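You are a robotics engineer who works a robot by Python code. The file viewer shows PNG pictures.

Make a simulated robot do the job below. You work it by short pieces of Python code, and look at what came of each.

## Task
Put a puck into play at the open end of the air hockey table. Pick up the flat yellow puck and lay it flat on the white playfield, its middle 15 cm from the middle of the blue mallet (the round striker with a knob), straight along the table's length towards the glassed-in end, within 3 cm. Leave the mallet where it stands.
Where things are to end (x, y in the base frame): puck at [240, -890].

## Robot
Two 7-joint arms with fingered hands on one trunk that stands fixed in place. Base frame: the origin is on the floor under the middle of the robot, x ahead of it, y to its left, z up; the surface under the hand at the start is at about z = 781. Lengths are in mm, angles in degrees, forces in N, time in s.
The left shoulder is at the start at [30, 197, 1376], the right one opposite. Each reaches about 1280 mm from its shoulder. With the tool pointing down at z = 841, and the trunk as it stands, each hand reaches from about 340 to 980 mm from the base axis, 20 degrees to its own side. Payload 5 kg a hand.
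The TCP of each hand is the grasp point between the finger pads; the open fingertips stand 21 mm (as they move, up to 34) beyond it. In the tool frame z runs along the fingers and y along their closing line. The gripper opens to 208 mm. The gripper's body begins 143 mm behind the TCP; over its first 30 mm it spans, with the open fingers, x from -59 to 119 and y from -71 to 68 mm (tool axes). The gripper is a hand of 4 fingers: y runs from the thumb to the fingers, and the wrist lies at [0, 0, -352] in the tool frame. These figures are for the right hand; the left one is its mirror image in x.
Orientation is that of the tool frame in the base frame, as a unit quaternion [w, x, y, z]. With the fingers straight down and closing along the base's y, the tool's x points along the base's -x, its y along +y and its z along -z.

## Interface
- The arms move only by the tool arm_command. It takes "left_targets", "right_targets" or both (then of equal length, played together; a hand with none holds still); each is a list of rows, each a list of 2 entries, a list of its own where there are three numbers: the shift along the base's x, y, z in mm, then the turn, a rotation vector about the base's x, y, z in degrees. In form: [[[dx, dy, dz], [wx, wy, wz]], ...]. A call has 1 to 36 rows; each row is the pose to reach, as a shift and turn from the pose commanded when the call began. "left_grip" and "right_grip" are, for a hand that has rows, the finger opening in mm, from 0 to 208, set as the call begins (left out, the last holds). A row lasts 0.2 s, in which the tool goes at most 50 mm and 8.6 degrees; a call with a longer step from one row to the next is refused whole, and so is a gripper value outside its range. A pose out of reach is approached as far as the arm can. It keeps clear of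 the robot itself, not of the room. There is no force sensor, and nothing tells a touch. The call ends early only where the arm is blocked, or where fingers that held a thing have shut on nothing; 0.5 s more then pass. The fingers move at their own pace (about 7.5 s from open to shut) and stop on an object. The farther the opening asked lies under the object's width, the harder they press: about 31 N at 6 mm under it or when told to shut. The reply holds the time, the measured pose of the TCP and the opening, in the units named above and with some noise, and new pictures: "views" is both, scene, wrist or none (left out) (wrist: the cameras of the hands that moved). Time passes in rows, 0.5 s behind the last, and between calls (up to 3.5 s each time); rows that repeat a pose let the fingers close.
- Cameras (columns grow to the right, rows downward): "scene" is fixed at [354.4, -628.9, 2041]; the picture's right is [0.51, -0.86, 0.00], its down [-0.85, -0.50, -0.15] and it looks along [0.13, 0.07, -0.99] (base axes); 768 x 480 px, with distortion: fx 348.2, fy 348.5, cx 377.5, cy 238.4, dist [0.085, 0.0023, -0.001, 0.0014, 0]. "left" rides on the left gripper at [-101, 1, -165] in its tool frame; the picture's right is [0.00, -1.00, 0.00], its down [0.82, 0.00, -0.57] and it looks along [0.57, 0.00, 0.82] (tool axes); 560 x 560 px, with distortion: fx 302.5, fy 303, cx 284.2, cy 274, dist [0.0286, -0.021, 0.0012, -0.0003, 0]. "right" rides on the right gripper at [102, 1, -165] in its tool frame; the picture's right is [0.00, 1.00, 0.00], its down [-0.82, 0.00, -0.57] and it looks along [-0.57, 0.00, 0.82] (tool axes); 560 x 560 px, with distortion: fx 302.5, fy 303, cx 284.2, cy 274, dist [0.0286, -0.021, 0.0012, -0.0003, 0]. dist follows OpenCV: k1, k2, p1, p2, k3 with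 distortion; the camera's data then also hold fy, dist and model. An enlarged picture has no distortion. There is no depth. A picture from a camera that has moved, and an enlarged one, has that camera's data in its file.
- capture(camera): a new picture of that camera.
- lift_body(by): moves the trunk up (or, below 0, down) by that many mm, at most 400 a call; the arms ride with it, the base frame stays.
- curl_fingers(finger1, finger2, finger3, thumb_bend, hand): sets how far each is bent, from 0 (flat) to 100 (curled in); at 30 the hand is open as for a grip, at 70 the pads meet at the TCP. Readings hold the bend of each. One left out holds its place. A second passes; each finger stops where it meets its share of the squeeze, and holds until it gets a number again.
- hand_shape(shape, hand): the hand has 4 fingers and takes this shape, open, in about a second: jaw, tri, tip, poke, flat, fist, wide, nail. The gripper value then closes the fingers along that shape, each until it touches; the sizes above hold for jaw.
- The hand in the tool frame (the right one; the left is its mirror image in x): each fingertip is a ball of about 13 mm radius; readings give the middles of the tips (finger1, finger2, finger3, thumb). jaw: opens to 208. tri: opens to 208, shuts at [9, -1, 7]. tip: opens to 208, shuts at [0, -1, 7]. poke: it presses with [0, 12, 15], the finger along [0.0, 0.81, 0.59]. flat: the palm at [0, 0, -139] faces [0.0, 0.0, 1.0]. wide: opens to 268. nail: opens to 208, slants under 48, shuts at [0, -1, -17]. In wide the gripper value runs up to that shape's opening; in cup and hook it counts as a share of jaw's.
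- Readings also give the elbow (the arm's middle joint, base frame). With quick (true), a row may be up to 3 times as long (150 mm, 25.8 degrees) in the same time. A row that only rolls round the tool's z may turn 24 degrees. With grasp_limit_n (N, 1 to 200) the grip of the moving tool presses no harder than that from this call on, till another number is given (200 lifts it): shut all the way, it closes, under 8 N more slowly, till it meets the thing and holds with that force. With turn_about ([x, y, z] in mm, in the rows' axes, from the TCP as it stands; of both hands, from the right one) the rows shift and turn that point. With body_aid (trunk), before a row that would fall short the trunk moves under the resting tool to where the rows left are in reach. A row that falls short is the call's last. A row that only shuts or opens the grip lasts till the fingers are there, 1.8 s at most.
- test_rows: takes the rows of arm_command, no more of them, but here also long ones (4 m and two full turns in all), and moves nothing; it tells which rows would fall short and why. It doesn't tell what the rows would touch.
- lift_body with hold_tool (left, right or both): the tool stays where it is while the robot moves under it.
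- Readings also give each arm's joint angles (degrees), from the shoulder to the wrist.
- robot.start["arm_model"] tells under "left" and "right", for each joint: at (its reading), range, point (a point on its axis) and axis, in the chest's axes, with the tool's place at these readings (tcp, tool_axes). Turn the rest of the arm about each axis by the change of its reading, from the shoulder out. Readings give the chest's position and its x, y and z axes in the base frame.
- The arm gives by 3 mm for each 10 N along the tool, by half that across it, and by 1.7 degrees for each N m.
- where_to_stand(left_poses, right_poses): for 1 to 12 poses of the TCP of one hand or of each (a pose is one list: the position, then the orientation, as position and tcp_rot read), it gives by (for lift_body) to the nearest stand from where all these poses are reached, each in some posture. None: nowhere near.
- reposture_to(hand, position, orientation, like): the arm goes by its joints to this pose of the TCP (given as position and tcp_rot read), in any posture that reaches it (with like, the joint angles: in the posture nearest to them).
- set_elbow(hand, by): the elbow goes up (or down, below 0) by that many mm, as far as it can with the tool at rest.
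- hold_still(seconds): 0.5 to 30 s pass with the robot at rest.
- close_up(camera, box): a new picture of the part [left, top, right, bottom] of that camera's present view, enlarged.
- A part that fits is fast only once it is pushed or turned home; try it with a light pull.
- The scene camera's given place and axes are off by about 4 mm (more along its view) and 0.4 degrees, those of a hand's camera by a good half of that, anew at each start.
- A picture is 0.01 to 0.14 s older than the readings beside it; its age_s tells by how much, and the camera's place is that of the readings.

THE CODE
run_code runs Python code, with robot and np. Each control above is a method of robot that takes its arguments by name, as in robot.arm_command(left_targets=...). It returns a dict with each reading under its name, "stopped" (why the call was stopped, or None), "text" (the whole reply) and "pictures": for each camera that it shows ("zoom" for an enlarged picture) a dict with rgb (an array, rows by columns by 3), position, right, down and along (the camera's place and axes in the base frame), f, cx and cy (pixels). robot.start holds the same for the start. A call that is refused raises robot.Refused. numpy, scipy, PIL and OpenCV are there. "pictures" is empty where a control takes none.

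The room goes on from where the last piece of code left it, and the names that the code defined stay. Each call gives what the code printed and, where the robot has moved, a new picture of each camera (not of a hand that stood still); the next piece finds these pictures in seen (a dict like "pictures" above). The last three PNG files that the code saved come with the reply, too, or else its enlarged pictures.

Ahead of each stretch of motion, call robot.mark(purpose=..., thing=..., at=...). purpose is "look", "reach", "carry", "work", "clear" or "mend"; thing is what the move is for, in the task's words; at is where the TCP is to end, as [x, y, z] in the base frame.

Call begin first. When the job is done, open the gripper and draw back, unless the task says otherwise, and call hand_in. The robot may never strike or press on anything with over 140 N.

Request:
begin()

```text
The code runs in /workdir/runs/start0.
time_s: 0.0
left_position: [748.9, -71.9, 1068.6]
left_tcp_rot: [-0.001, 0.001, 1.0, 0.001]
left_grip_width: 207.9
left_shape: jaw
left_bend: [30.0, 30.0, 30.0, 30.0]
left_fingertips: [[-36.8, 116.7, 8.5], [0.3, 117.7, 7.9], [37.4, 116.9, 8.4], [0.2, -119.5, 6.1]]
left_joint angles: [-23.4, 55.5, -4.8, 79.2, -18.4, 53.8, 122.4]
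left_elbow: [418.5, 125.7, 1652.9]
right_position: [410.7, -556.8, 1049.7]
right_tcp_rot: [0.0, 0.0, 1.0, 0.001]
right_grip_width: 208.0
right_shape: jaw
right_bend: [30.0, 30.0, 30.0, 30.0]
right_fingertips: [[37.1, 116.0, 8.7], [0.3, 115.8, 9.0], [-36.4, 115.9, 9.1], [0.6, -119.6, 6.2]]
right_joint angles: [40.8, 15.4, -0.2, 122.5, -29.2, 31.9, -107.4]
right_elbow: [155.8, -455.9, 1761.0]
trunk travel left (down, up): [-228.0, 262.0]
chest position: [4.4, -1.1, 1374.4]
chest axes: [[1.0, -0.0002, -0.0036], [0.0002, 1.0, 0.0021], [0.0036, -0.0021, 1.0]]
at 0 s; pictures: scene, right, left
```

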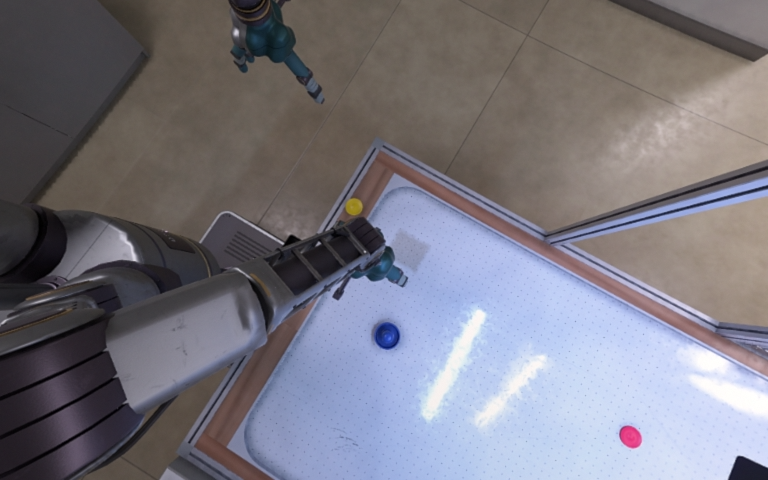

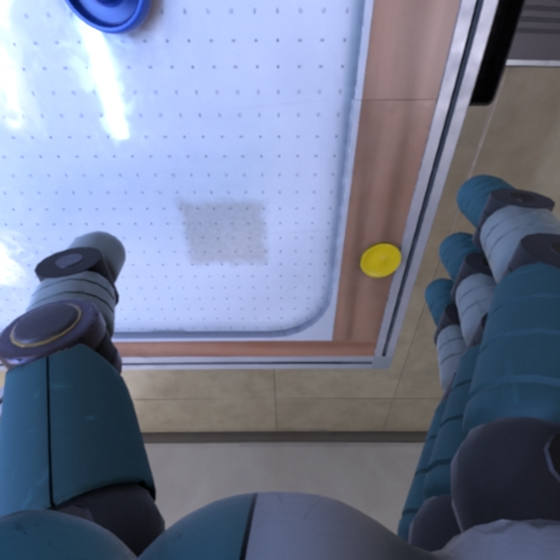

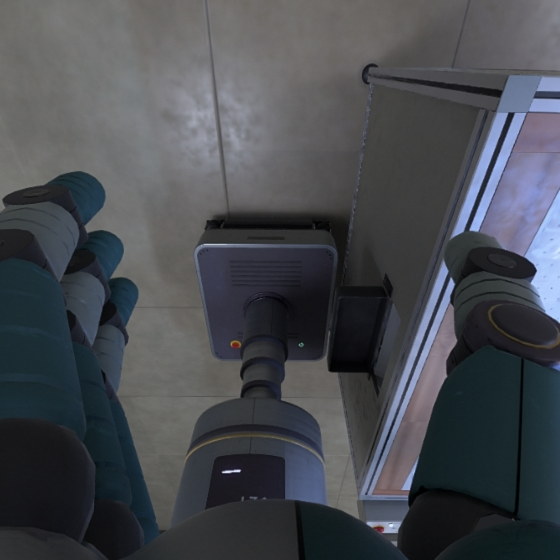

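```python
import numpy as np, cv2
from PIL import Image
S=robot.start
print(S.keys())
for k,p in S['pictures'].items():
    print(k,{a:(b if a!='rgb' else b.shape) for a,b in p.items()})
z1=robot.close_up(camera='scene',box=[314,167,394,247])
z2=robot.close_up(camera='right',box=[320,200,440,320])
for i,z in enumerate([z1,z2]):
    p=z['pictures']['zoom']; print({a:(b if a!='rgb' else b.shape) for a,b in p.items()})
    Image.fromarray(p['rgb']).save(f'z{i}.png')
print(S['arm_model'])
```

```text
dict_keys(['stopped', 'text', 'time_s', 'left_position', 'left_tcp_rot', 'left_grip_width', 'left_shape', 'left_bend', 'left_fingertips', 'left_joint angles', 'left_elbow', 'right_position', 'right_tcp_rot', 'right_grip_width', 'right_shape', 'right_bend', 'right_fingertips', 'right_joint angles', 'right_elbow', 'trunk travel left (down, up)', 'chest position', 'chest axes', 'pictures', 'arm_model'])
scene {'position': array([ 354.4, -628.9, 2041. ]), 'right': array([ 0.5089, -0.8608,  0.    ]), 'down': array([-0.8517, -0.5035, -0.1454]), 'along': array([ 0.1252,  0.074 , -0.9894]), 'f': 348.2, 'cx': 377.5, 'cy': 238.4, 'fy': 348.5, 'dist': array([ 0.085 ,  0.0023, -0.001 ,  0.0014,  0.    ]), 'model': 'radial', 'age_s': 0.134, 'rgb': (480, 768, 3)}
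right {'position': array([ 308.4, -556.6, 1214.6]), 'right': array([0.0052, 1.    , 0.0014]), 'down': array([ 0.8205, -0.0051,  0.5716]), 'along': array([ 0.5716, -0.0018, -0.8205]), 'f': 302.5, 'cx': 284.2, 'cy': 274.0, 'fy': 303.0, 'dist': array([ 0.0286, -0.021 ,  0.0012, -0.0003,  0.    ]), 'model': 'radial', 'age_s': 0.116, 'rgb': (560, 560, 3)}
left {'position': array([ 851.9,  -71.5, 1233.3]), 'right': array([ 0.0043, -1.    , -0.0019]), 'down': array([-0.8196, -0.0046,  0.5729]), 'along': array([-0.5729, -0.001 , -0.8197]), 'f': 302.5, 'cx': 284.2, 'cy': 274.0, 'fy': 303.0, 'dist': array([ 0.0286, -0.021 ,  0.0012, -0.0003,  0.    ]), 'model': 'radial', 'age_s': 0.111, 'rgb': (560, 560, 3)}
{'position': array([ 354.4, -628.9, 2041. ]), 'right': array([ 0.5089, -0.8608,  0.    ]), 'down': array([-0.8517, -0.5035, -0.1454]), 'along': array([ 0.1252,  0.074 , -0.9894]), 'f': 2099.2, 'cx': 525.3, 'cy': 427.9, 'age_s': 0.134, 'rgb': (480, 768, 3)}
{'position': array([ 308.4, -556.6, 1214.6]), 'right': array([0.0052, 1.    , 0.0014]), 'down': array([ 0.8205, -0.0051,  0.5716]), 'along': array([ 0.5716, -0.0018, -0.8205]), 'f': 1415.9, 'cx': -166.4, 'cy': 345.3, 'age_s': 0.116, 'rgb': (560, 560, 3)}
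{'left': {'at': [-23.42, 55.49, -4.85, 79.24, -18.37, 53.82, 122.39], 'range': [[-129.0, 129.0], [-84.0, 118.0], [-147.0, 147.0], [2.0, 147.0], [-164.0, 164.0], [-115.0, 115.0], [-172.0, 172.0]], 'point': [[25.6, 138.4, -165.7], [25.0, 199.8, 1.4], [133.2, 183.8, 94.3], [409.6, 128.1, 280.2], [533.8, 65.3, 230.7], [739.6, -65.2, 55.2], [740.0, -65.4, -14.8]], 'axis': [[-0.0034, 0.3449, 0.9386], [0.3986, 0.8613, -0.3151], [-0.7539, 0.1121, -0.6474], [0.3531, 0.9001, -0.2553], [-0.6852, 0.4346, 0.5846], [0.5359, 0.8443, 0.0005], [-0.0062, 0.0034, 1.0]], 'slides': [False, False, False, False, False, False, False], 'tcp': [741.8, -66.4, -296.9], 'tool_axes': [[-1.0, 0.0001, -0.0062], [0.0002, 1.0, -0.0034], [0.0062, -0.0034, -1.0]]}, 'right': {'at': [40.8, 15.39, -0.16, 122.5, -29.17, 31.87, -107.39], 'range': [[-129.0, 129.0], [-84.0, 118.0], [-147.0, 147.0], [2.0, 147.0], [-164.0, 164.0], [-115.0, 115.0], [-172.0, 172.0]], 'point': [[25.6, -133.2, -165.1], [25.0, -193.9, 2.2], [53.4, -264.5, 123.9], [151.1, -450.8, 388.0], [247.2, -503.1, 288.6], [400.1, -551.3, 34.7], [400.5, -551.6, -35.3]], 'axis': [[0.0034, 0.3409, -0.9401], [0.6525, 0.7117, 0.2604], [0.1978, -0.4917, 0.848], [0.6545, 0.7103, 0.2591], [0.5092, -0.1607, -0.8455], [0.299, 0.9543, -0.0013], [0.0063, -0.0033, -1.0]], 'slides': [False, False, False, False, False, False, False], 'tcp': [402.3, -552.5, -317.4], 'tool_axes': [[-1.0, 0.0001, -0.0063], [0.0002, 1.0, -0.0033], [0.0063, -0.0033, -1.0]]}}
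at 0 s; pictures: z0.png, z1.png
```

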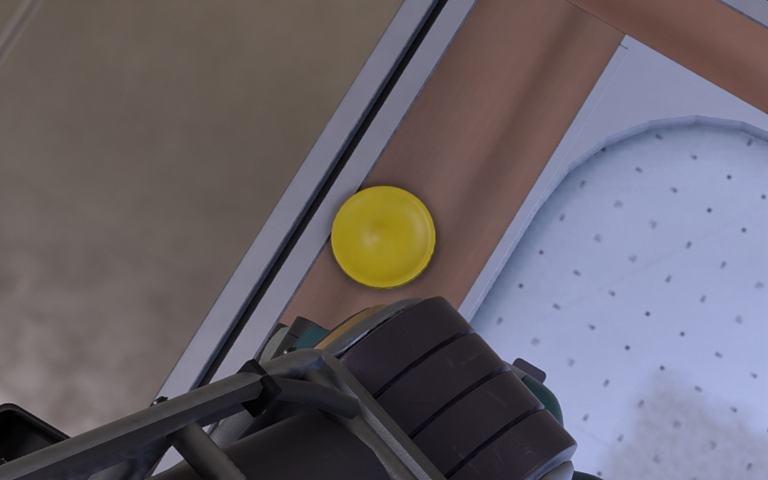

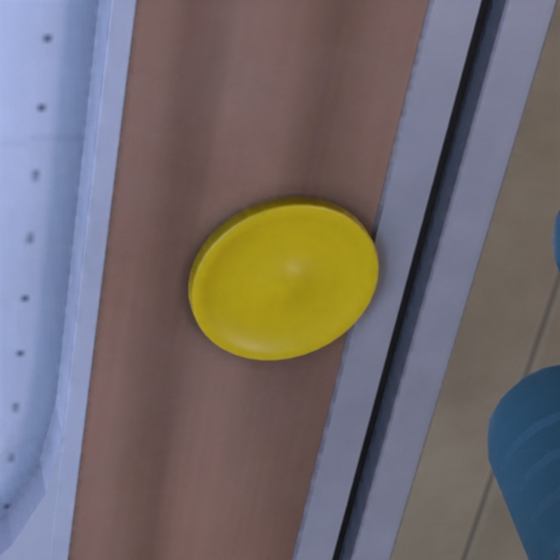

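```python
def ray(p,u,v):
    if 'dist' in p:
        K=np.array([[p['f'],0,p['cx']],[0,p['fy'],p['cy']],[0,0,1]])
        x,y=cv2.undistortPoints(np.array([[[u,v]]],float),K,np.array(p['dist'],float))[0,0]
    else:
        x,y=(u-p['cx'])/p['f'],(v-p['cy'])/p['f']
    d=p['along']+x*p['right']+y*p['down']
    return np.array(p['position'],float),d/np.linalg.norm(d)
def onz(p,u,v,z):
    o,d=ray(p,u,v); return o+d*(z-o[2])/d[2]
def tri(*rs):
    A=np.zeros((3,3));b=np.zeros(3)
    for o,d in rs:
        M=np.eye(3)-np.outer(d,d);A+=M;b+=M@o
    x=np.linalg.solve(A,b)
    return x,[np.linalg.norm(np.cross(x-o,d)) for o,d in rs]
def proj(p,X):
    d=np.array(X,float)-p['position']; x=d@p['right']/(d@p['along']); y=d@p['down']/(d@p['along'])
    if 'dist' in p:
        k1,k2,p1,p2,k3=p['dist'];r2=x*x+y*y;s=1+k1*r2+k2*r2*r2
        x,y=x*s+2*p1*x*y+p2*(r2+2*x*x),y*s+p1*(r2+2*y*y)+2*p2*x*y
    return p['cx']+p['f']*x,p['cy']+p.get('fy',p['f'])*y
np.set_printoptions(precision=1,suppress=True)
A=z1['pictures']['zoom'];B=z2['pictures']['zoom']
def ycont(p):
    h=cv2.cvtColor(p['rgb'],cv2.COLOR_RGB2HSV)
    m=((h[...,0]>20)&(h[...,0]<38)&(h[...,1]>150)&(h[...,2]>50)).astype(np.uint8)
    cs,_=cv2.findContours(m,cv2.RETR_EXTERNAL,cv2.CHAIN_APPROX_NONE)
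    return max(cs,key=cv2.contourArea)[:,0,:].astype(float)
es=[]
for p in (A,B):
    c=ycont(p);e=cv2.fitEllipse(c.astype(np.float32));print(e);es.append(e)
print(tri(ray(A,*es[0][0]),ray(B,*es[1][0])))
for z in (781,790,800,810,820):
  for p in (A,B):
    c=ycont(p);P=np.array([onz(p,u,v,z) for u,v in c]);print(z,cv2.fitEllipse(P[:,:2].astype(np.float32)))
z3=robot.close_up(camera='scene',box=[340,125,440,205])
z4=robot.close_up(camera='right',box=[290,270,410,390])
z5=robot.close_up(camera='scene',box=[347,305,427,365])
for i,z in enumerate([z3,z4,z5]):
    p=z['pictures']['zoom']
    Image.fromarray(p['rgb']).save(f'z{i}.png')
```

```text
((383.1648254394531, 236.77186584472656), (102.07123565673828, 103.79522705078125), 66.41555786132812)
((282.7801818847656, 278.5957946777344), (155.74732971191406, 192.31666564941406), 68.57073974609375)
(array([ 567.8, -403.2,  803.6]), [np.float64(0.1602579235000011), np.float64(0.16025792349997794)])
781 ((571.7225341796875, -398.919921875), (63.64048767089844, 64.48206329345703), 115.624267578125)
781 ((583.3988647460938, -394.943115234375), (66.48892211914062, 69.682861328125), 120.79228973388672)
790 ((570.1702270507812, -400.5626220703125), (63.1859130859375, 64.02147674560547), 115.62433624267578)
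790 ((577.6908569335938, -398.2985534667969), (65.10884857177734, 68.23648834228516), 120.79227447509766)
800 ((568.4454345703125, -402.38787841796875), (62.68082809448242, 63.50971221923828), 115.62419891357422)
800 ((571.3486328125, -402.02679443359375), (63.57543182373047, 66.62940979003906), 120.7922592163086)
810 ((566.7206420898438, -404.2131042480469), (62.175743103027344, 62.997947692871094), 115.62409210205078)
810 ((565.0064086914062, -405.7550354003906), (62.042015075683594, 65.0223388671875), 120.79227447509766)
820 ((564.995849609375, -406.038330078125), (61.6706657409668, 62.48618698120117), 115.62440490722656)
820 ((558.6641845703125, -409.4832763671875), (60.50859832763672, 63.41525650024414), 120.79229736328125)
at 0 s; pictures: z0.png, z1.png, z2.png
```

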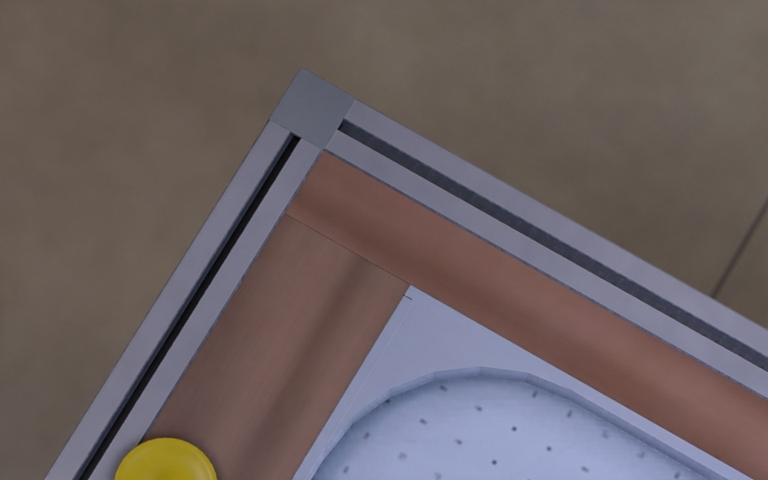

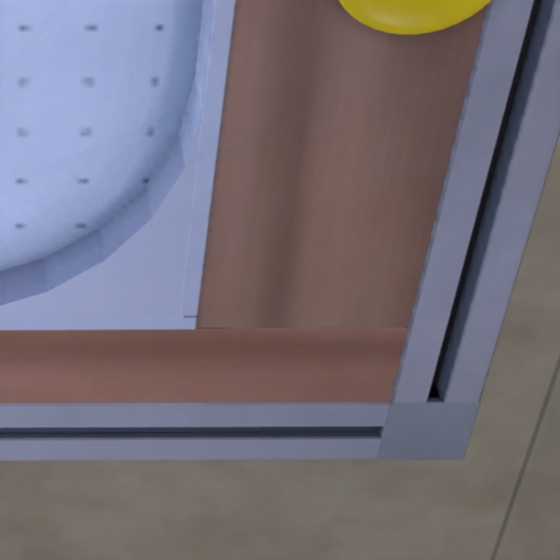

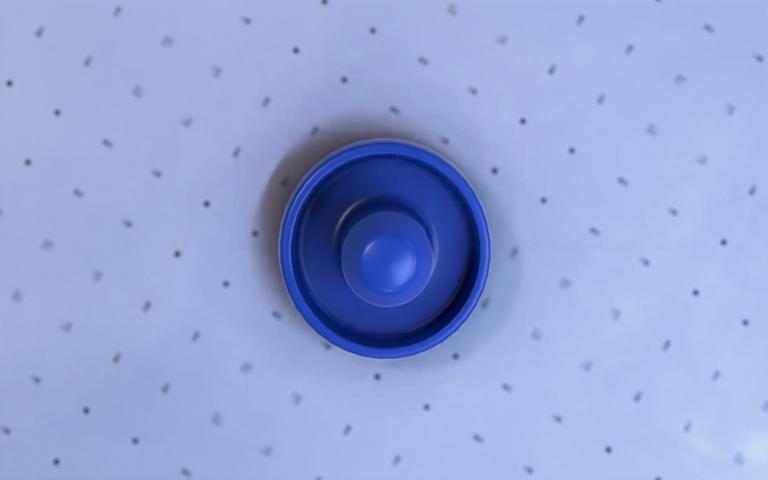

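```python
C=z3['pictures']['zoom'];D=z4['pictures']['zoom'];E=z5['pictures']['zoom']
for n,a,b in [('outer corner',(303,68),(464,460)),('post inner',(324,148),(391,403)),('post a',(270,119),(480,403)),('post b',(355,99),(378,459)),('wood inner corner',(410,285),(197,329)),('wood joint',(287,213),(408,328)),('tick',(405,295),(184,316))]:
    print(n,tri(ray(C,*a),ray(D,*b)))
print('mallet',onz(E,384,248,781+15),onz(E,384,248,781), onz(E,387,259,781+50))
P=S['pictures']['scene']
for uv in [(377,139),(180,452),(768,355),(546,232),(718,322),(630,436)]:
    print(uv,onz(P,*uv,800))
R=S['pictures']['right']
for uv in [(461,0),(374,356),(498,0),(389,368),(130,368),(374,0),(333,340)]:
    print(uv,onz(R,*uv,800))
z6=robot.close_up(camera='right',box=[352,232,410,290])
z7=robot.close_up(camera='left',box=[440,60,560,180])
z8=robot.close_up(camera='left',box=[400,120,560,280])
for i,z in enumerate([z6,z7,z8]):
    p=z['pictures']['zoom']
    Image.fromarray(p['rgb']).save(f'z{i}.png')
print(proj(S['pictures']['left'],[568,-403,804]))
```

```text
outer corner (array([ 838.6, -337.7,  803.6]), [np.float64(0.7455013174741458), np.float64(0.7455013174740989)])
post inner (array([ 801.3, -375.6,  802.2]), [np.float64(0.0035279486823518173), np.float64(0.0035279486823284094)])
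post a (array([ 800. , -337.6,  803.5]), [np.float64(0.20295332362421192), np.float64(0.2029533236242571)])
post b (array([ 837.8, -376. ,  803.4]), [np.float64(0.19543925684212937), np.float64(0.19543925684231356)])
wood inner corner (array([ 751.8, -465.1,  804.3]), [np.float64(0.21843430608328077), np.float64(0.21843430608348907)])
wood joint (array([ 753.5, -377. ,  802.9]), [np.float64(0.48262932838004546), np.float64(0.4826293283802608)])
tick (array([ 745.4, -468.2,  803.1]), [np.float64(2.450938685647872), np.float64(2.4509386856478814)])
mallet [ 236.4 -736.6  796. ] [ 235.  -737.9  781. ] [ 236.6 -736.9  831. ]
(377, 139) [ 832.7 -343.8  800. ]
(180, 452) [-392.3 -345.6  800. ]
(768, 355) [  814.4 -1775.5   800. ]
(546, 232) [  834.1 -1037.5   800. ]
(718, 322) [  835.4 -1622.8   800. ]
(630, 436) [  374.4 -1535.4   800. ]
(461, 0) [ 256.7 -374.7  800. ]
(374, 356) [ 802.6 -374.6  800. ]
(498, 0) [ 256.  -336.3  800. ]
(389, 368) [ 840.5 -336.9  800. ]
(130, 368) [ 835.7 -883.3  800. ]
(374, 0) [ 257.1 -464.   800. ]
(333, 340) [ 755.5 -462.5  800. ]
(np.float64(480.20520386231), np.float64(267.1897486356499))
at 0 s; pictures: z0.png, z1.png, z2.png
```

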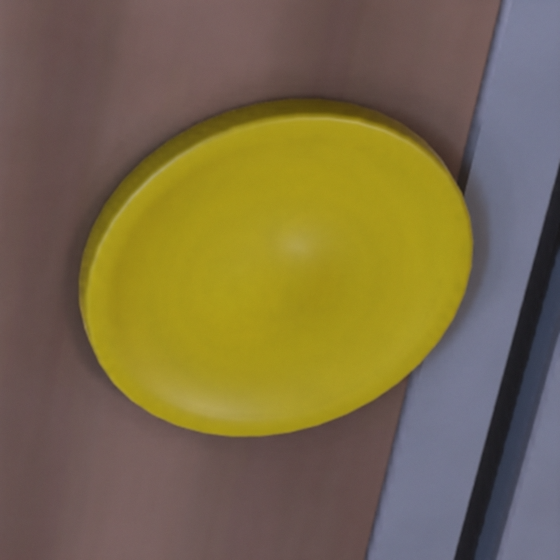

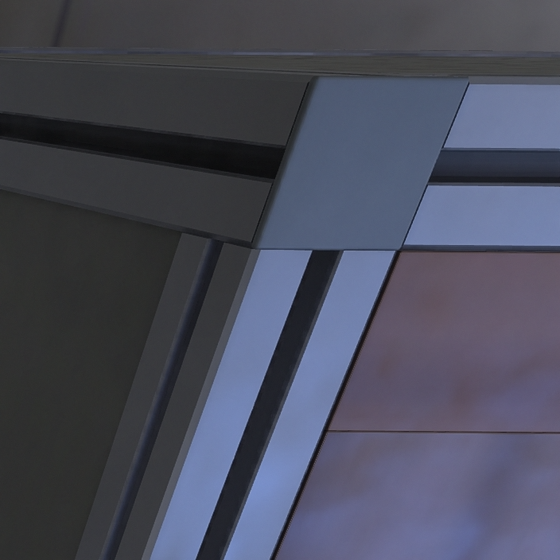

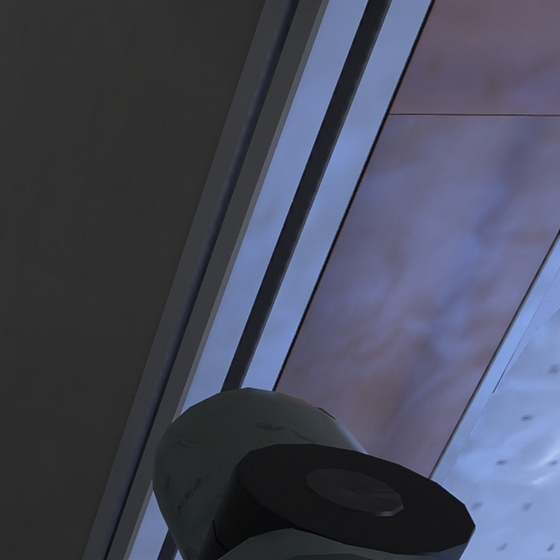

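```python
F=z6['pictures']['zoom'];G=z7['pictures']['zoom']
for n,a,b,c in [('outer corner',(303,68),(464,460),(314,77)),('post inner',(324,148),(391,403),(401,249)),('post a',(270,119),(480,403),(256,249)),('post b',(355,99),(378,459),(469,79)),('wood joint',(287,213),(408,328),(328,431))]:
    print(n,tri(ray(C,*a),ray(D,*b),ray(G,*c)), tri(ray(D,*b),ray(G,*c)))
print(F['f'])
# near side band
for top,bot in [((215,132),(207,116)),((160,168),(150,154)),((290,114),(281,99))]:
    T=onz(F,*top,807)
    o,d=ray(F,*bot)
    t=np.linalg.norm(T[:2]-o[:2])/np.linalg.norm(d[:2]); print(T,o+d*t)
Image.fromarray(cv2.resize(F['rgb'][80:260,70:310],None,fx=4,fy=4,interpolation=cv2.INTER_CUBIC)).save('z0.png')
a=robot.close_up(camera='right',box=[410,160,560,340])
b=robot.close_up(camera='scene',box=[220,20,340,110])
Image.fromarray(a['pictures']['zoom']['rgb']).save('z1.png')
Image.fromarray(b['pictures']['zoom']['rgb']).save('z2.png')
```

```text
outer corner (array([ 839.8, -337. ,  802.1]), [np.float64(1.0192694394295163), np.float64(0.823420591605562), np.float64(0.36457651477318725)]) (array([ 839.9, -336.3,  802.5]), [np.float64(0.018973497287859853), np.float64(0.018973497287756668)])
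post inner (array([ 800.6, -376. ,  803.4]), [np.float64(0.35410631926164093), np.float64(0.4503759925501038), np.float64(0.3374700840727558)]) (array([ 800.4, -376.2,  803.2]), [np.float64(0.3304084724824756), np.float64(0.33040847248245625)])
post a (array([ 800.4, -337.2,  802.9]), [np.float64(0.3414691118557223), np.float64(0.2702575736113901), np.float64(0.21325945292218265)]) (array([ 800.4, -337. ,  803. ]), [np.float64(0.11601253290975352), np.float64(0.11601253290974937)])
post b (array([ 838.9, -375.9,  802.7]), [np.float64(0.6757573690823925), np.float64(0.46301774712578425), np.float64(0.8858159001048701)]) (array([ 839.3, -375.8,  802.8]), [np.float64(0.591622846510221), np.float64(0.5916228465102417)])
wood joint (array([ 753.1, -377.1,  803.3]), [np.float64(0.570286174180098), np.float64(0.4432907271722616), np.float64(0.1702954299543473)]) (array([ 752.9, -376.8,  803.5]), [np.float64(0.13462187909583775), np.float64(0.1346218790958899)])
2931.4
[ 540.1 -418.6  807. ] [ 540.1 -418.6  801.8]
[ 546.7 -426.4  807. ] [ 546.9 -426.8  802.1]
[ 536.9 -407.2  807. ] [ 537.  -407.3  802. ]
at 0 s; pictures: z0.png, z1.png, z2.png
```

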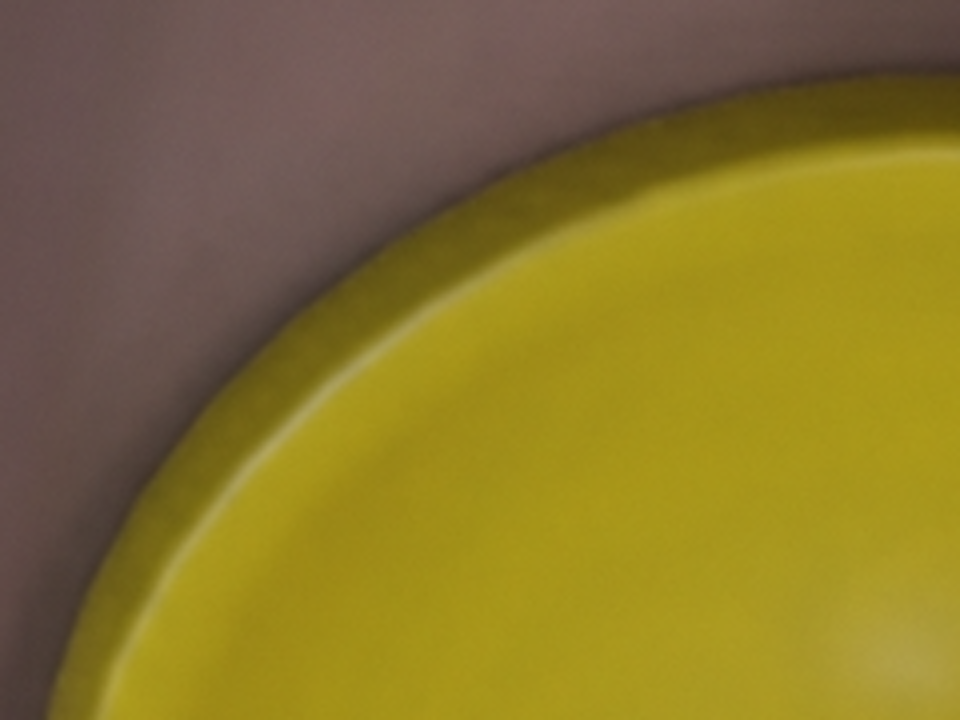

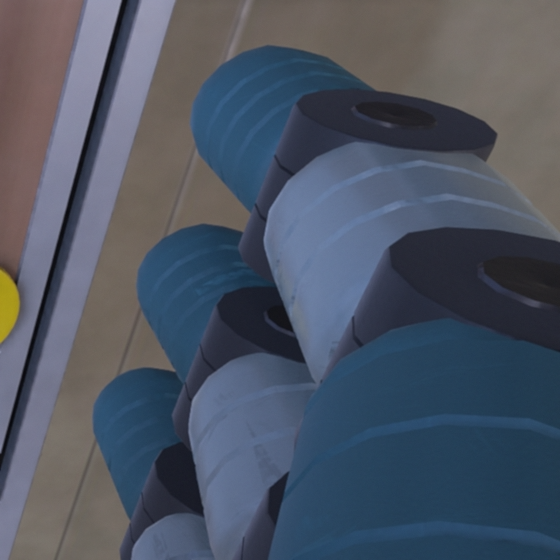

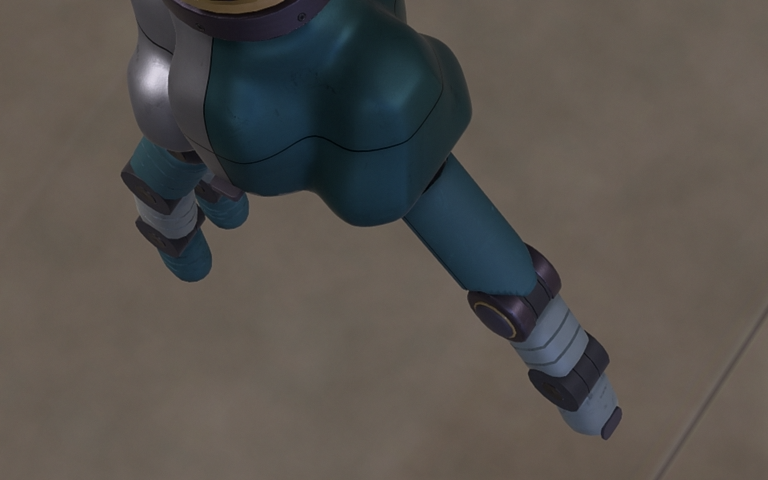

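```python
from scipy.spatial.transform import Rotation as Rot
def ease(n):
    t=np.arange(1,n+1)/n
    return t*t*(3-2*t)
p0=np.array(S['right_position'])
hov=np.array([567.5,-403.3,880.])
rows=[[list((hov-p0)*s),[0,0,-90*s]] for s in ease(22)]
print(robot.test_rows(right_targets=rows)['text'])
rr=[[list(hov-p0),[0,0,-90]],[list(np.array([567.5,-403.3,805])-p0),[0,0,-90]],[list(np.array([520,-520,900])-p0),[0,0,-90]],[list(np.array([380,-860,880])-p0),[0,0,-90]],[list(np.array([238,-888,780])-p0),[0,0,-90]]]
print(robot.test_rows(right_targets=rr)['text'])
b=robot.close_up(camera='scene',box=[375,255,425,295])
Image.fromarray(b['pictures']['zoom']['rgb']).save('z0.png')
b=robot.close_up(camera='scene',box=[384,180,768,480])
Image.fromarray(b['pictures']['zoom']['rgb']).save('z1.png')
```

```text
every row is in reach
right fingertips at the last pose, as now bent (base frame): [[682.0, -366.0, 873.0], [682.0, -403.0, 873.0], [682.0, -440.0, 873.0], [447.0, -402.0, 876.0]]
every row is in reach
right fingertips at the last pose, as now bent (base frame): [[352.0, -850.0, 773.0], [352.0, -887.0, 773.0], [352.0, -924.0, 773.0], [117.0, -887.0, 776.0]]
at 0 s; pictures: scene, z0.png, z1.png
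```

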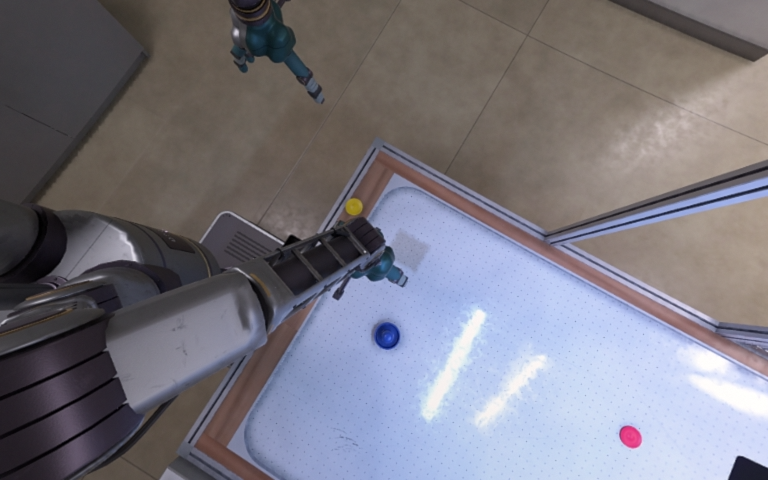

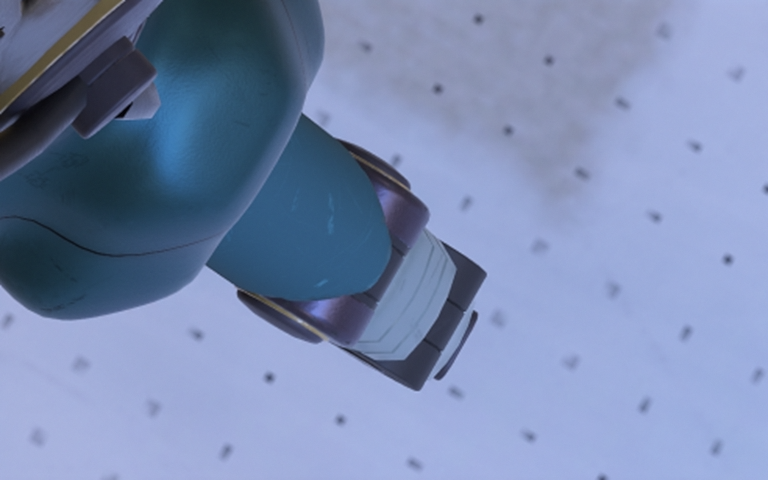

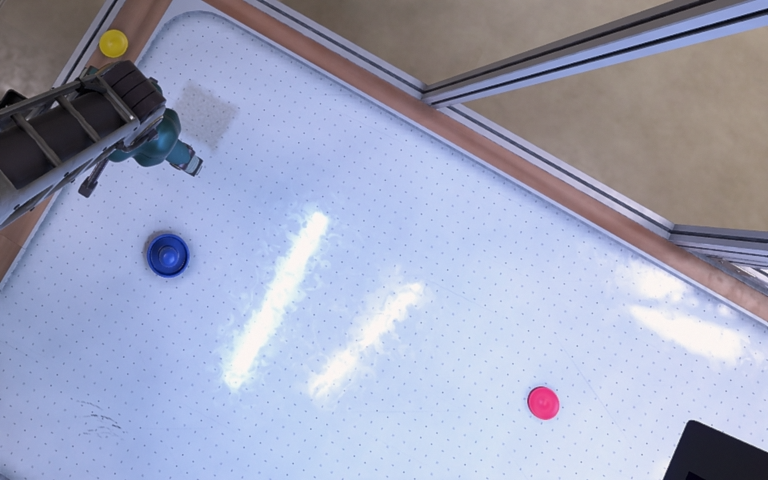

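```python
def show(r):
    for k in ['stopped','time_s','right_position','right_tcp_rot','right_grip_width','right_shape','right_bend','right_fingertips','right_joint angles','right_elbow']:
        print(k,r.get(k))
    print('tips base',tipsb(r))
def Rm(r):
    q=r['right_tcp_rot'];return Rot.from_quat([q[1],q[2],q[3],q[0]]).as_matrix()
def tipsb(r):
    return np.array(r['right_position'])+np.array(r['right_fingertips'])@Rm(r).T
hov=np.array([567.5,-403.3,865.])
robot.mark(purpose='reach',thing='yellow puck',at=hov.tolist())
r=robot.hand_shape(shape='nail',hand='right');show(r)
rows=[[((hov-p0)*s).tolist(),[0,0,float(-90*s)]] for s in ease(22)]
r=robot.arm_command(right_targets=rows,right_grip=73);show(r)
```

```text
stopped None
time_s 0.9
right_position [410.8, -556.8, 1049.9]
right_tcp_rot [0.0, 0.0, 1.0, 0.002]
right_grip_width 208.0
right_shape nail
right_bend [1.0, 30.0, 1.0, 24.0]
right_fingertips [[37.0, 161.6, -17.4], [0.3, 115.8, 9.0], [-36.7, 161.5, -16.9], [-0.5, -119.8, 5.5]]
right_joint angles [40.9, 15.4, -0.1, 122.4, -29.0, 32.0, -107.6]
right_elbow [155.8, -455.9, 1761.0]
tips base [[ 373.8 -395.3 1067.9]
 [ 410.5 -441.  1041.4]
 [ 447.5 -395.4 1067.4]
 [ 411.3 -676.6 1043.9]]
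stopped None
time_s 6.6
right_position [565.7, -402.2, 867.0]
right_tcp_rot [-0.003, 0.707, 0.708, -0.001]
right_grip_width 72.6
right_shape nail
right_bend [0.0, 56.0, 0.0, 56.0]
right_fingertips [[36.6, 165.1, -20.4], [-0.1, 49.0, 7.7], [-36.4, 165.8, -19.9], [0.1, -51.6, 5.6]]
right_joint angles [6.7, 46.8, -22.7, 111.5, -7.8, 16.5, -14.3]
right_elbow [402.7, -355.9, 1634.7]
tips base [[ 730.9 -365.4  886.6]
 [ 614.7 -402.2  859. ]
 [ 731.7 -438.4  885.9]
 [ 514.1 -402.2  861.7]]
at 7 s; pictures: scene, right
```

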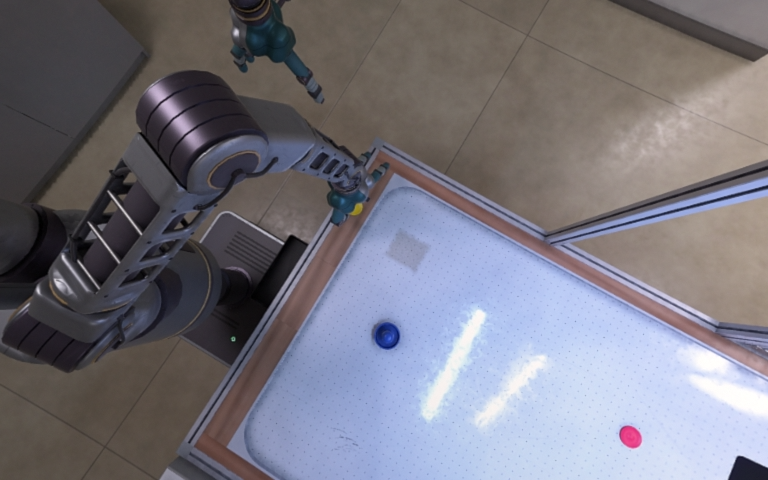

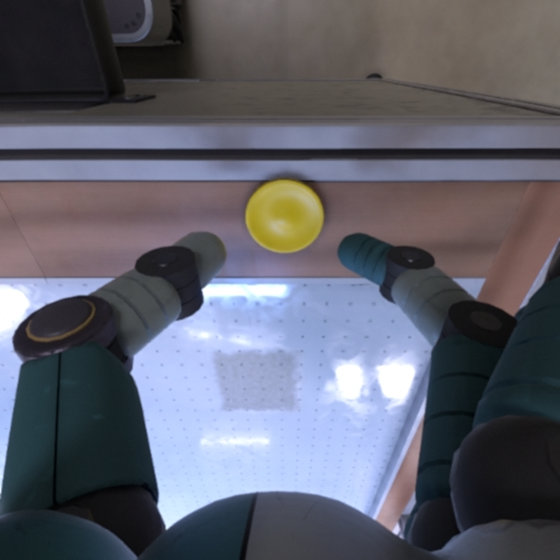

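```python
H=robot.close_up(camera='right',box=[230,160,340,270])['pictures']['zoom']
I=robot.close_up(camera='right',box=[130,210,240,320])['pictures']['zoom']
J=robot.close_up(camera='right',box=[330,210,440,320])['pictures']['zoom']
for i,p in enumerate([H,I,J]): Image.fromarray(p['rgb']).save(f'z{i}.png')
print({a:b for a,b in H.items() if a!='rgb'})
c=ycont(H)
for z in (803,806,809):
    Pp=np.array([onz(H,u,v,z) for u,v in c]);print(z,cv2.fitEllipse(Pp[:,:2].astype(np.float32)))
for t in tipsb(r)[[1,3]]: print(proj(I,t),proj(J,t))
```

```text
{'position': array([ 567.6, -302.8, 1031.1]), 'right': array([ 1., -0., -0.]), 'down': array([-0. , -0.8,  0.6]), 'along': array([-0. , -0.6, -0.8]), 'f': 1540.9, 'cx': 275.7, 'cy': 579.3, 'age_s': 0.123}
803 ((566.7626953125, -405.1031799316406), (62.10078048706055, 63.0115852355957), 54.247493743896484)
806 ((566.7737426757812, -403.7576599121094), (61.28402328491211, 62.18284606933594), 54.24726104736328)
809 ((566.7847290039062, -402.41217041015625), (60.46726608276367, 61.35411071777344), 54.247474670410156)
(np.float64(1159.4328229958755), np.float64(198.3305836453885)) (np.float64(143.33282299587563), np.float64(198.3305836453885))
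(np.float64(370.4630980511996), np.float64(209.12427576910085)) (np.float64(-645.6369019488004), np.float64(209.12427576910085))
at 7 s; pictures: z0.png, z1.png, z2.png
```

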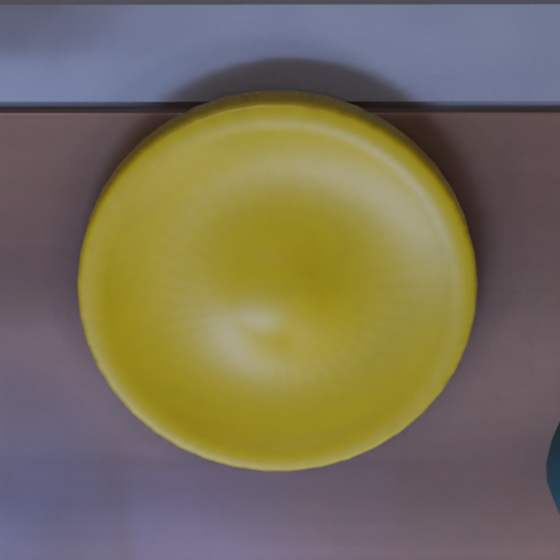

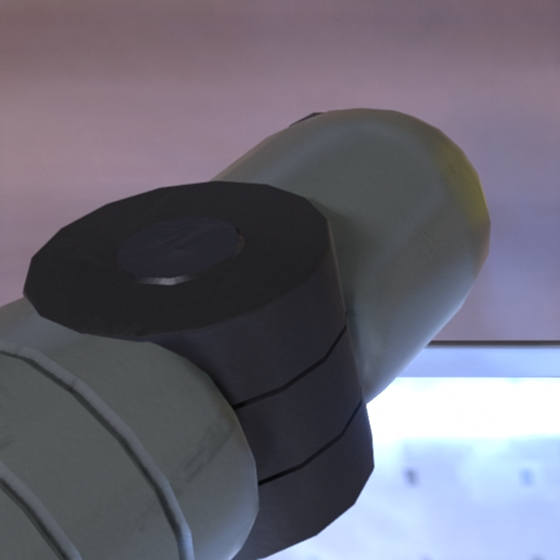

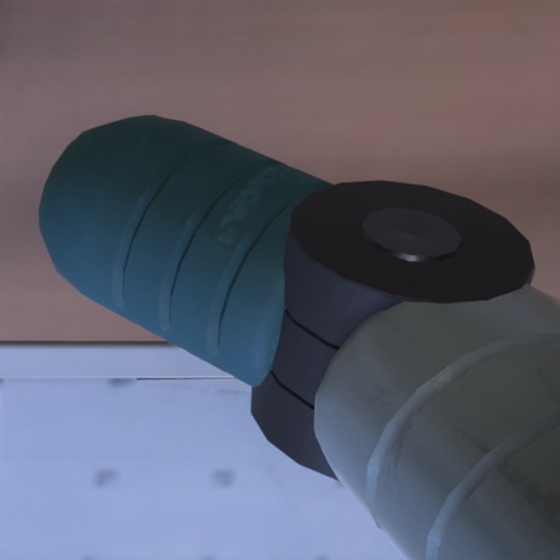

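```python
def go(d,n,rot=(0,0,0),**k):
    rows=[[(np.array(d,float)*s).tolist(),(np.array(rot,float)*s).tolist()] for s in ease(n)]
    return robot.arm_command(right_targets=rows,**k)
r1=r
robot.mark(purpose='reach',thing='yellow puck',at=[567,-403,826])
r=go([1.3,-0.6,-40],7,right_grip=67);show(r)
H2=robot.close_up(camera='right',box=[180,160,390,370])['pictures']['zoom']
Image.fromarray(H2['rgb']).save('z0.png')
c=ycont(H2)
for z in (800,803,806,809):
    Pp=np.array([onz(H2,u,v,z) for u,v in c]);print(z,cv2.fitEllipse(Pp[:,:2].astype(np.float32)))
```

```text
stopped None
time_s 8.4
right_position [567.2, -404.8, 826.2]
right_tcp_rot [-0.004, 0.707, 0.708, -0.001]
right_grip_width 67.1
right_shape nail
right_bend [2.0, 58.0, 2.0, 53.0]
right_fingertips [[36.9, 158.3, -13.4], [-0.6, 45.6, 3.4], [-37.8, 157.7, -13.7], [-0.7, -49.2, 1.3]]
right_joint angles [8.8, 51.2, -21.6, 109.3, -7.6, 14.1, -14.5]
right_elbow [420.5, -361.8, 1601.1]
tips base [[ 725.5 -367.7  838.6]
 [ 612.8 -405.3  822.5]
 [ 725.  -442.4  838.6]
 [ 518.  -405.6  825.2]]
800 ((564.2974243164062, -412.1210021972656), (45.51691436767578, 52.744537353515625), 64.85060119628906)
803 ((564.3773193359375, -410.40155029296875), (44.805301666259766, 51.9195442199707), 64.85055541992188)
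806 ((564.4570922851562, -408.6822814941406), (44.0932731628418, 51.094547271728516), 64.8505630493164)
809 ((564.5369873046875, -406.9627380371094), (43.38176727294922, 50.26954650878906), 64.85029602050781)
at 8 s; pictures: scene, right, z0.png
```

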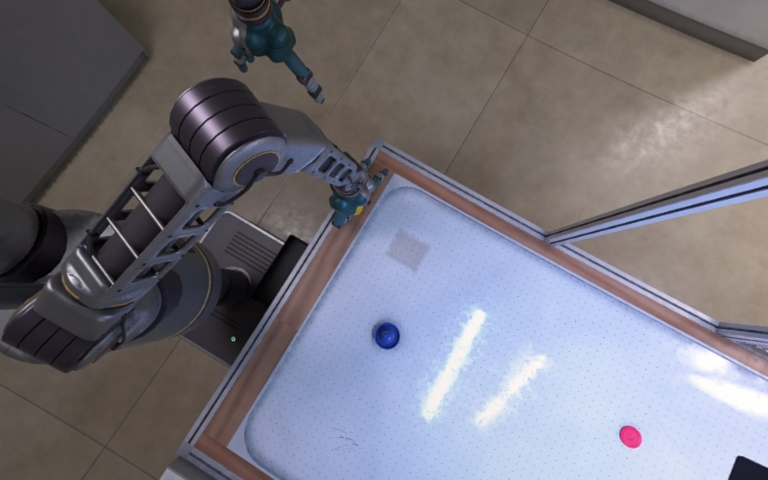

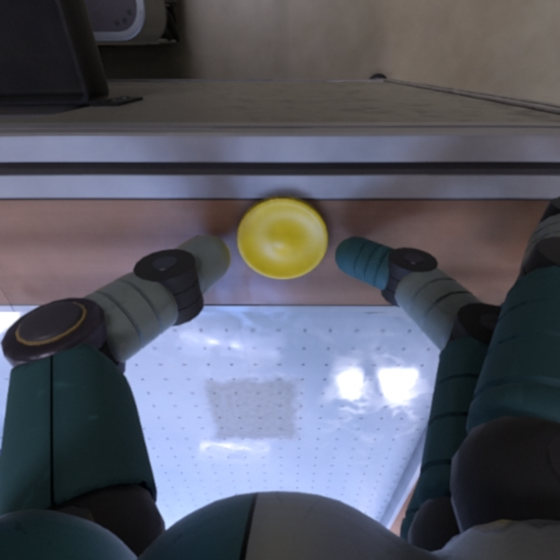

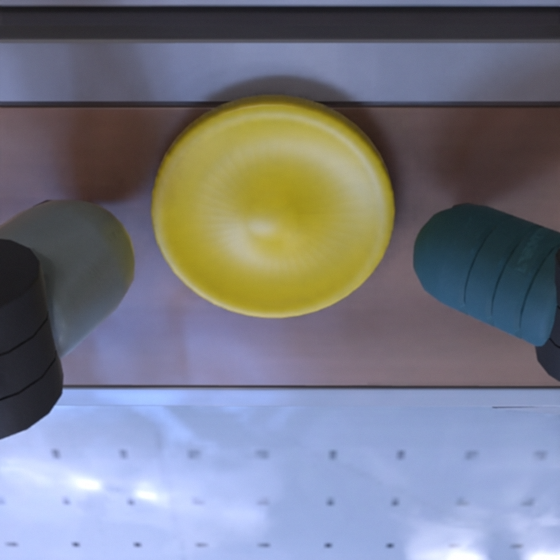

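```python
r2=r
def ycont2(p):
    im=p['rgb'].astype(float)
    s=cv2.GaussianBlur((im[...,1]-im[...,2])/(im[...,1]+im[...,2]+1),(0,0),0.8)
    m=(s>0.25).astype(np.uint8)
    cs,_=cv2.findContours(m,cv2.RETR_EXTERNAL,cv2.CHAIN_APPROX_NONE)
    return max(cs,key=cv2.contourArea)[:,0,:].astype(float)
H3=robot.close_up(camera='right',box=[225,180,340,295])['pictures']['zoom']
for nm,p in [('A',A),('F',F),('H',H),('H3',H3)]:
    c=ycont2(p)
    for z in (800,803,806,809):
        Pp=np.array([onz(p,u,v,z) for u,v in c]);e=cv2.fitEllipse(Pp[:,:2].astype(np.float32));print(nm,z,np.array(e[0]),np.array(e[1]),np.ptp(Pp[:,0]).round(1))
I2=robot.close_up(camera='right',box=[150,215,245,310])['pictures']['zoom']
J2=robot.close_up(camera='right',box=[320,215,415,310])['pictures']['zoom']
for i,(p,t,rad) in enumerate([(I2,tipsb(r)[3],14.7),(J2,tipsb(r)[1],13)]):
    im=p['rgb'].copy();u,v=proj(p,t);d=(t-p['position'])@p['along']
    cv2.circle(im,(int(u),int(v)),int(rad*p['f']/d),(255,0,0),1);Image.fromarray(im).save(f'z{i}.png')
# nail corner in tool frame
o,d=ray(I,315,113-14);Rr=Rm(r1);o=Rr.T@(o-np.array(r1['right_position']));d=Rr.T@d
for x in (6,8,10): print(o+d*(x-o[0])/d[0])
print([proj(robot.capture(camera='left')['pictures']['left'],t) for t in tipsb(r)])
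Image.fromarray(robot.capture(camera='left')['pictures']['left']['rgb']).save('z2.png')
```

```text
A 800 [ 568.4 -402.3] [63.4 64.3] 64.6
A 803 [ 567.9 -402.8] [63.3 64.1] 64.4
A 806 [ 567.4 -403.3] [63.1 64. ] 64.3
A 809 [ 566.9 -403.9] [63.  63.8] 64.1
F 800 [ 571.4 -401.9] [64.2 67.4] 66.6
F 803 [ 569.5 -403.1] [63.7 66.9] 66.1
F 806 [ 567.6 -404.2] [63.3 66.4] 65.6
F 809 [ 565.7 -405.3] [62.8 65.9] 65.1
H 800 [ 566.6 -406.8] [64. 65.] 64.4
H 803 [ 566.6 -405.4] [63.2 64.1] 63.5
H 806 [ 566.6 -404.1] [62.4 63.3] 62.7
H 809 [ 566.7 -402.7] [61.5 62.5] 61.9
H3 800 [ 567.3 -405.2] [63.9 65.9] 64.9
H3 803 [ 567.3 -403.6] [62.9 64.9] 63.9
H3 806 [ 567.4 -402. ] [61.9 63.9] 62.9
H3 809 [ 567.4 -400.4] [60.9 62.8] 61.9
[  6.  -62.4  24.9]
[  8.  -61.   20.9]
[ 10.  -59.7  16.8]
[(np.float64(513.1082260953109), np.float64(180.76037462682172)), (np.float64(499.35834777862704), np.float64(249.80671504940437)), (np.float64(569.9082909865376), np.float64(181.72587310737248)), (np.float64(477.8481245592135), np.float64(298.210831829545))]
at 8 s; pictures: z0.png, z1.png, z2.png
```

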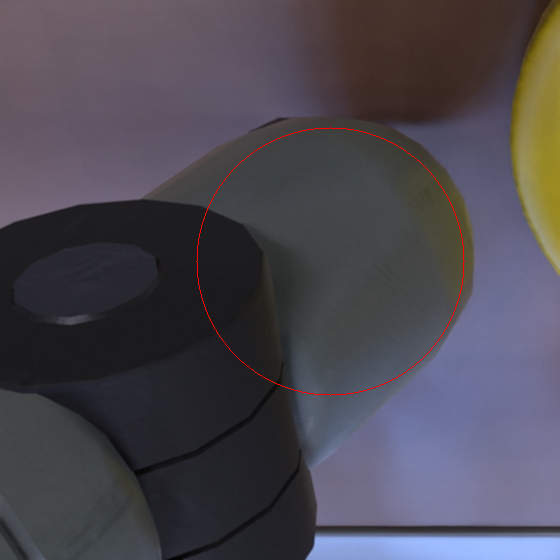

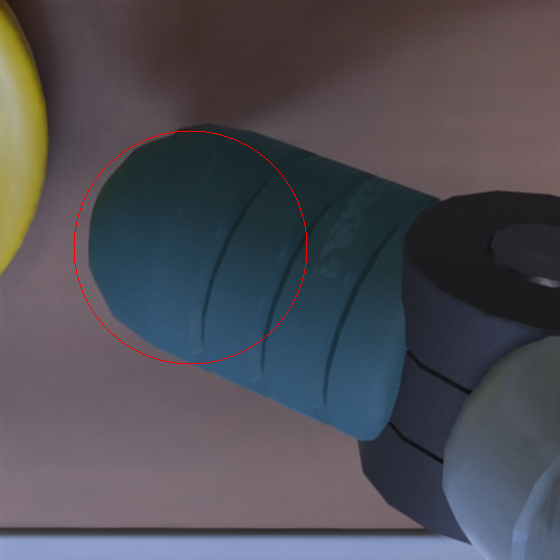

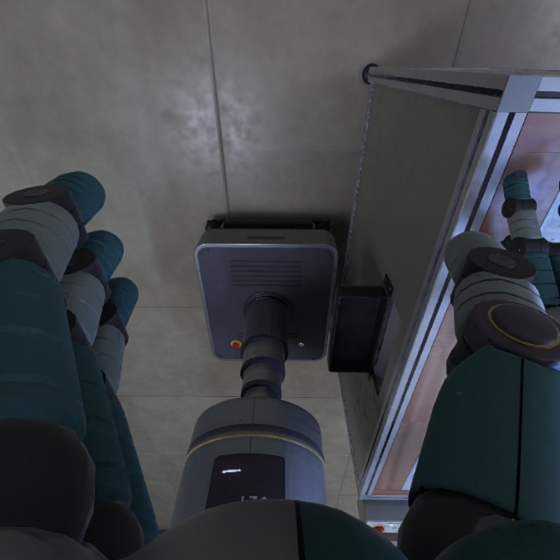

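```python
robot.mark(purpose='reach',thing='yellow puck',at=[567,-402.5,811])
r=go([0,2.3,-15.2],5,right_grip=62.5);show(r)
r3=r
H2=robot.close_up(camera='right',box=[180,160,390,370])['pictures']['zoom']
Image.fromarray(H2['rgb']).save('z0.png')
c=ycont2(H2)
for z in (800,803,806,809):
    Pp=np.array([onz(H2,u,v,z) for u,v in c]);print(z,cv2.fitEllipse(Pp[:,:2].astype(np.float32)))
```

```text
stopped None
time_s 10.0
right_position [566.7, -400.0, 811.9]
right_tcp_rot [-0.004, 0.707, 0.708, -0.001]
right_grip_width 57.2
right_shape nail
right_bend [2.0, 60.0, 2.0, 50.0]
right_fingertips [[37.3, 159.6, -16.0], [0.9, 44.2, -3.3], [-37.0, 159.1, -15.1], [-0.3, -45.2, -8.2]]
right_joint angles [9.1, 52.9, -21.4, 108.7, -7.4, 13.1, -14.3]
right_elbow [426.9, -359.8, 1589.5]
tips base [[ 726.4 -362.5  826.9]
 [ 610.9 -399.1  814.9]
 [ 726.  -436.8  825.7]
 [ 521.6 -400.4  820.4]]
800 ((565.8074340820312, -407.41815185546875), (63.49903869628906, 65.95182037353516), 22.833232879638672)
803 ((565.8394775390625, -405.60870361328125), (62.42338180541992, 64.83462524414062), 22.833271026611328)
806 ((565.8715209960938, -403.79925537109375), (61.347740173339844, 63.71742630004883), 22.83319664001465)
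809 ((565.9036254882812, -401.9897766113281), (60.2720947265625, 62.60022735595703), 22.833223342895508)
at 10 s; pictures: scene, right, z0.png
```

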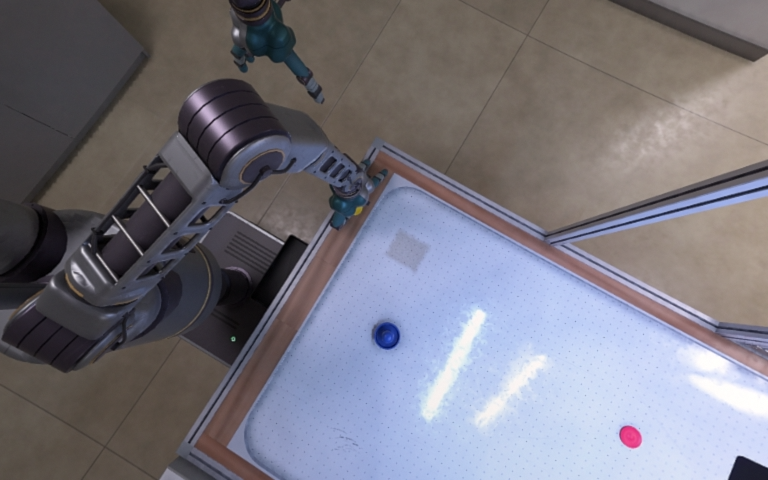

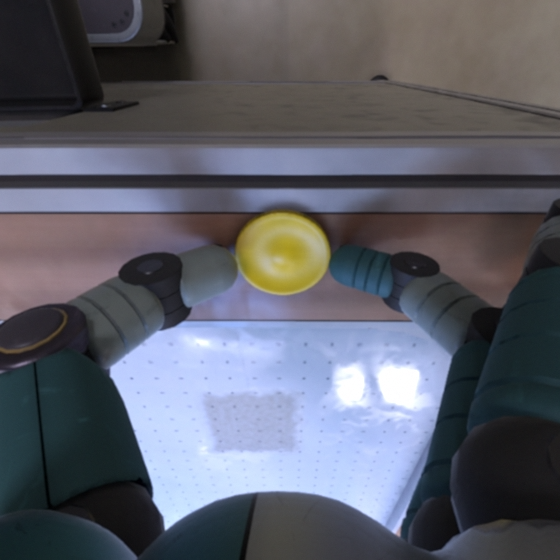

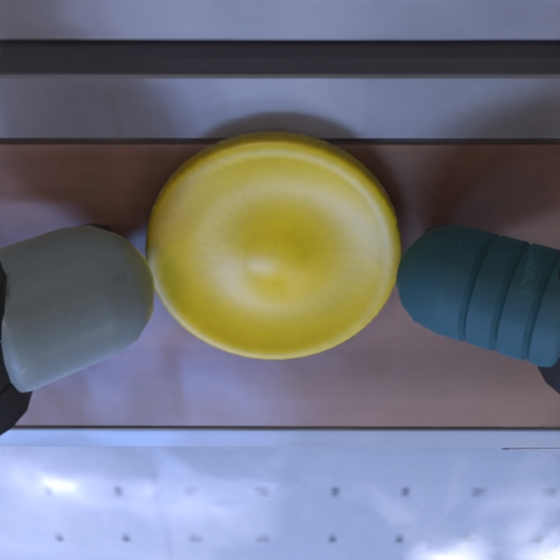

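```python
robot.mark(purpose='reach',thing='yellow puck',at=[567,-403,811])
r=robot.arm_command(right_targets=[[[0,-2,0],[0,0,0]]]*4,right_grip=0,grasp_limit_n=5);show(r)
print(r['text'])
r4=r
H2=robot.close_up(camera='right',box=[180,160,390,370])['pictures']['zoom']
Image.fromarray(H2['rgb']).save('z0.png')
I2=robot.close_up(camera='right',box=[180,215,275,310])['pictures']['zoom']
J2=robot.close_up(camera='right',box=[295,215,390,310])['pictures']['zoom']
Image.fromarray(I2['rgb']).save('z1.png');Image.fromarray(J2['rgb']).save('z2.png')
```

```text
stopped None
time_s 11.3
right_position [568.1, -402.6, 812.3]
right_tcp_rot [-0.004, 0.707, 0.708, -0.001]
right_grip_width 33.9
right_shape nail
right_bend [0.0, 70.0, 0.0, 53.0]
right_fingertips [[37.5, 163.6, -19.4], [0.7, 26.1, -15.4], [-37.0, 163.4, -18.5], [-0.3, -35.0, -18.2]]
right_joint angles [9.4, 52.8, -21.3, 108.6, -7.5, 13.2, -14.4]
right_elbow [428.4, -360.2, 1589.7]
tips base [[ 731.8 -364.9  830.7]
 [ 594.3 -401.9  827.5]
 [ 731.7 -439.4  829.5]
 [ 533.2 -403.   830.7]]
time_s: 11.3
left_position: [749.4, -69.9, 1070.0]
left_tcp_rot: [-0.001, 0.001, 1.0, 0.001]
left_grip_width: 207.9
left_shape: jaw
left_bend: [30.0, 30.0, 30.0, 30.0]
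left_fingertips: [[-36.8, 116.7, 8.5], [0.3, 117.7, 7.9], [37.4, 116.9, 8.4], [0.2, -119.5, 6.1]]
left_joint angles: [-23.6, 55.4, -4.9, 79.3, -18.4, 53.9, 122.5]
left_elbow: [417.2, 122.7, 1652.8]
right_position: [568.1, -402.6, 812.3]
right_tcp_rot: [-0.004, 0.707, 0.708, -0.001]
right_grip_width: 33.9
right_shape: nail
right_bend: [0.0, 70.0, 0.0, 53.0]
right_fingertips: [[37.5, 163.6, -19.4], [0.7, 26.1, -15.4], [-37.0, 163.4, -18.5], [-0.3, -35.0, -18.2]]
right_joint angles: [9.4, 52.8, -21.3, 108.6, -7.5, 13.2, -14.4]
right_elbow: [428.4, -360.2, 1589.7]
right joints allow a turn about the tool's z of: [250.0, -210.0]
trunk travel left (down, up): [-228.0, 262.0]
chest position: [6.7, -2.5, 1375.5]
chest axes: [[1.0, 0.0, -0.0045], [0.0, 1.0, 0.0017], [0.0045, -0.0017, 1.0]]
at 12 s; pictures: scene, right, z0.png, z1.png, z2.png
```

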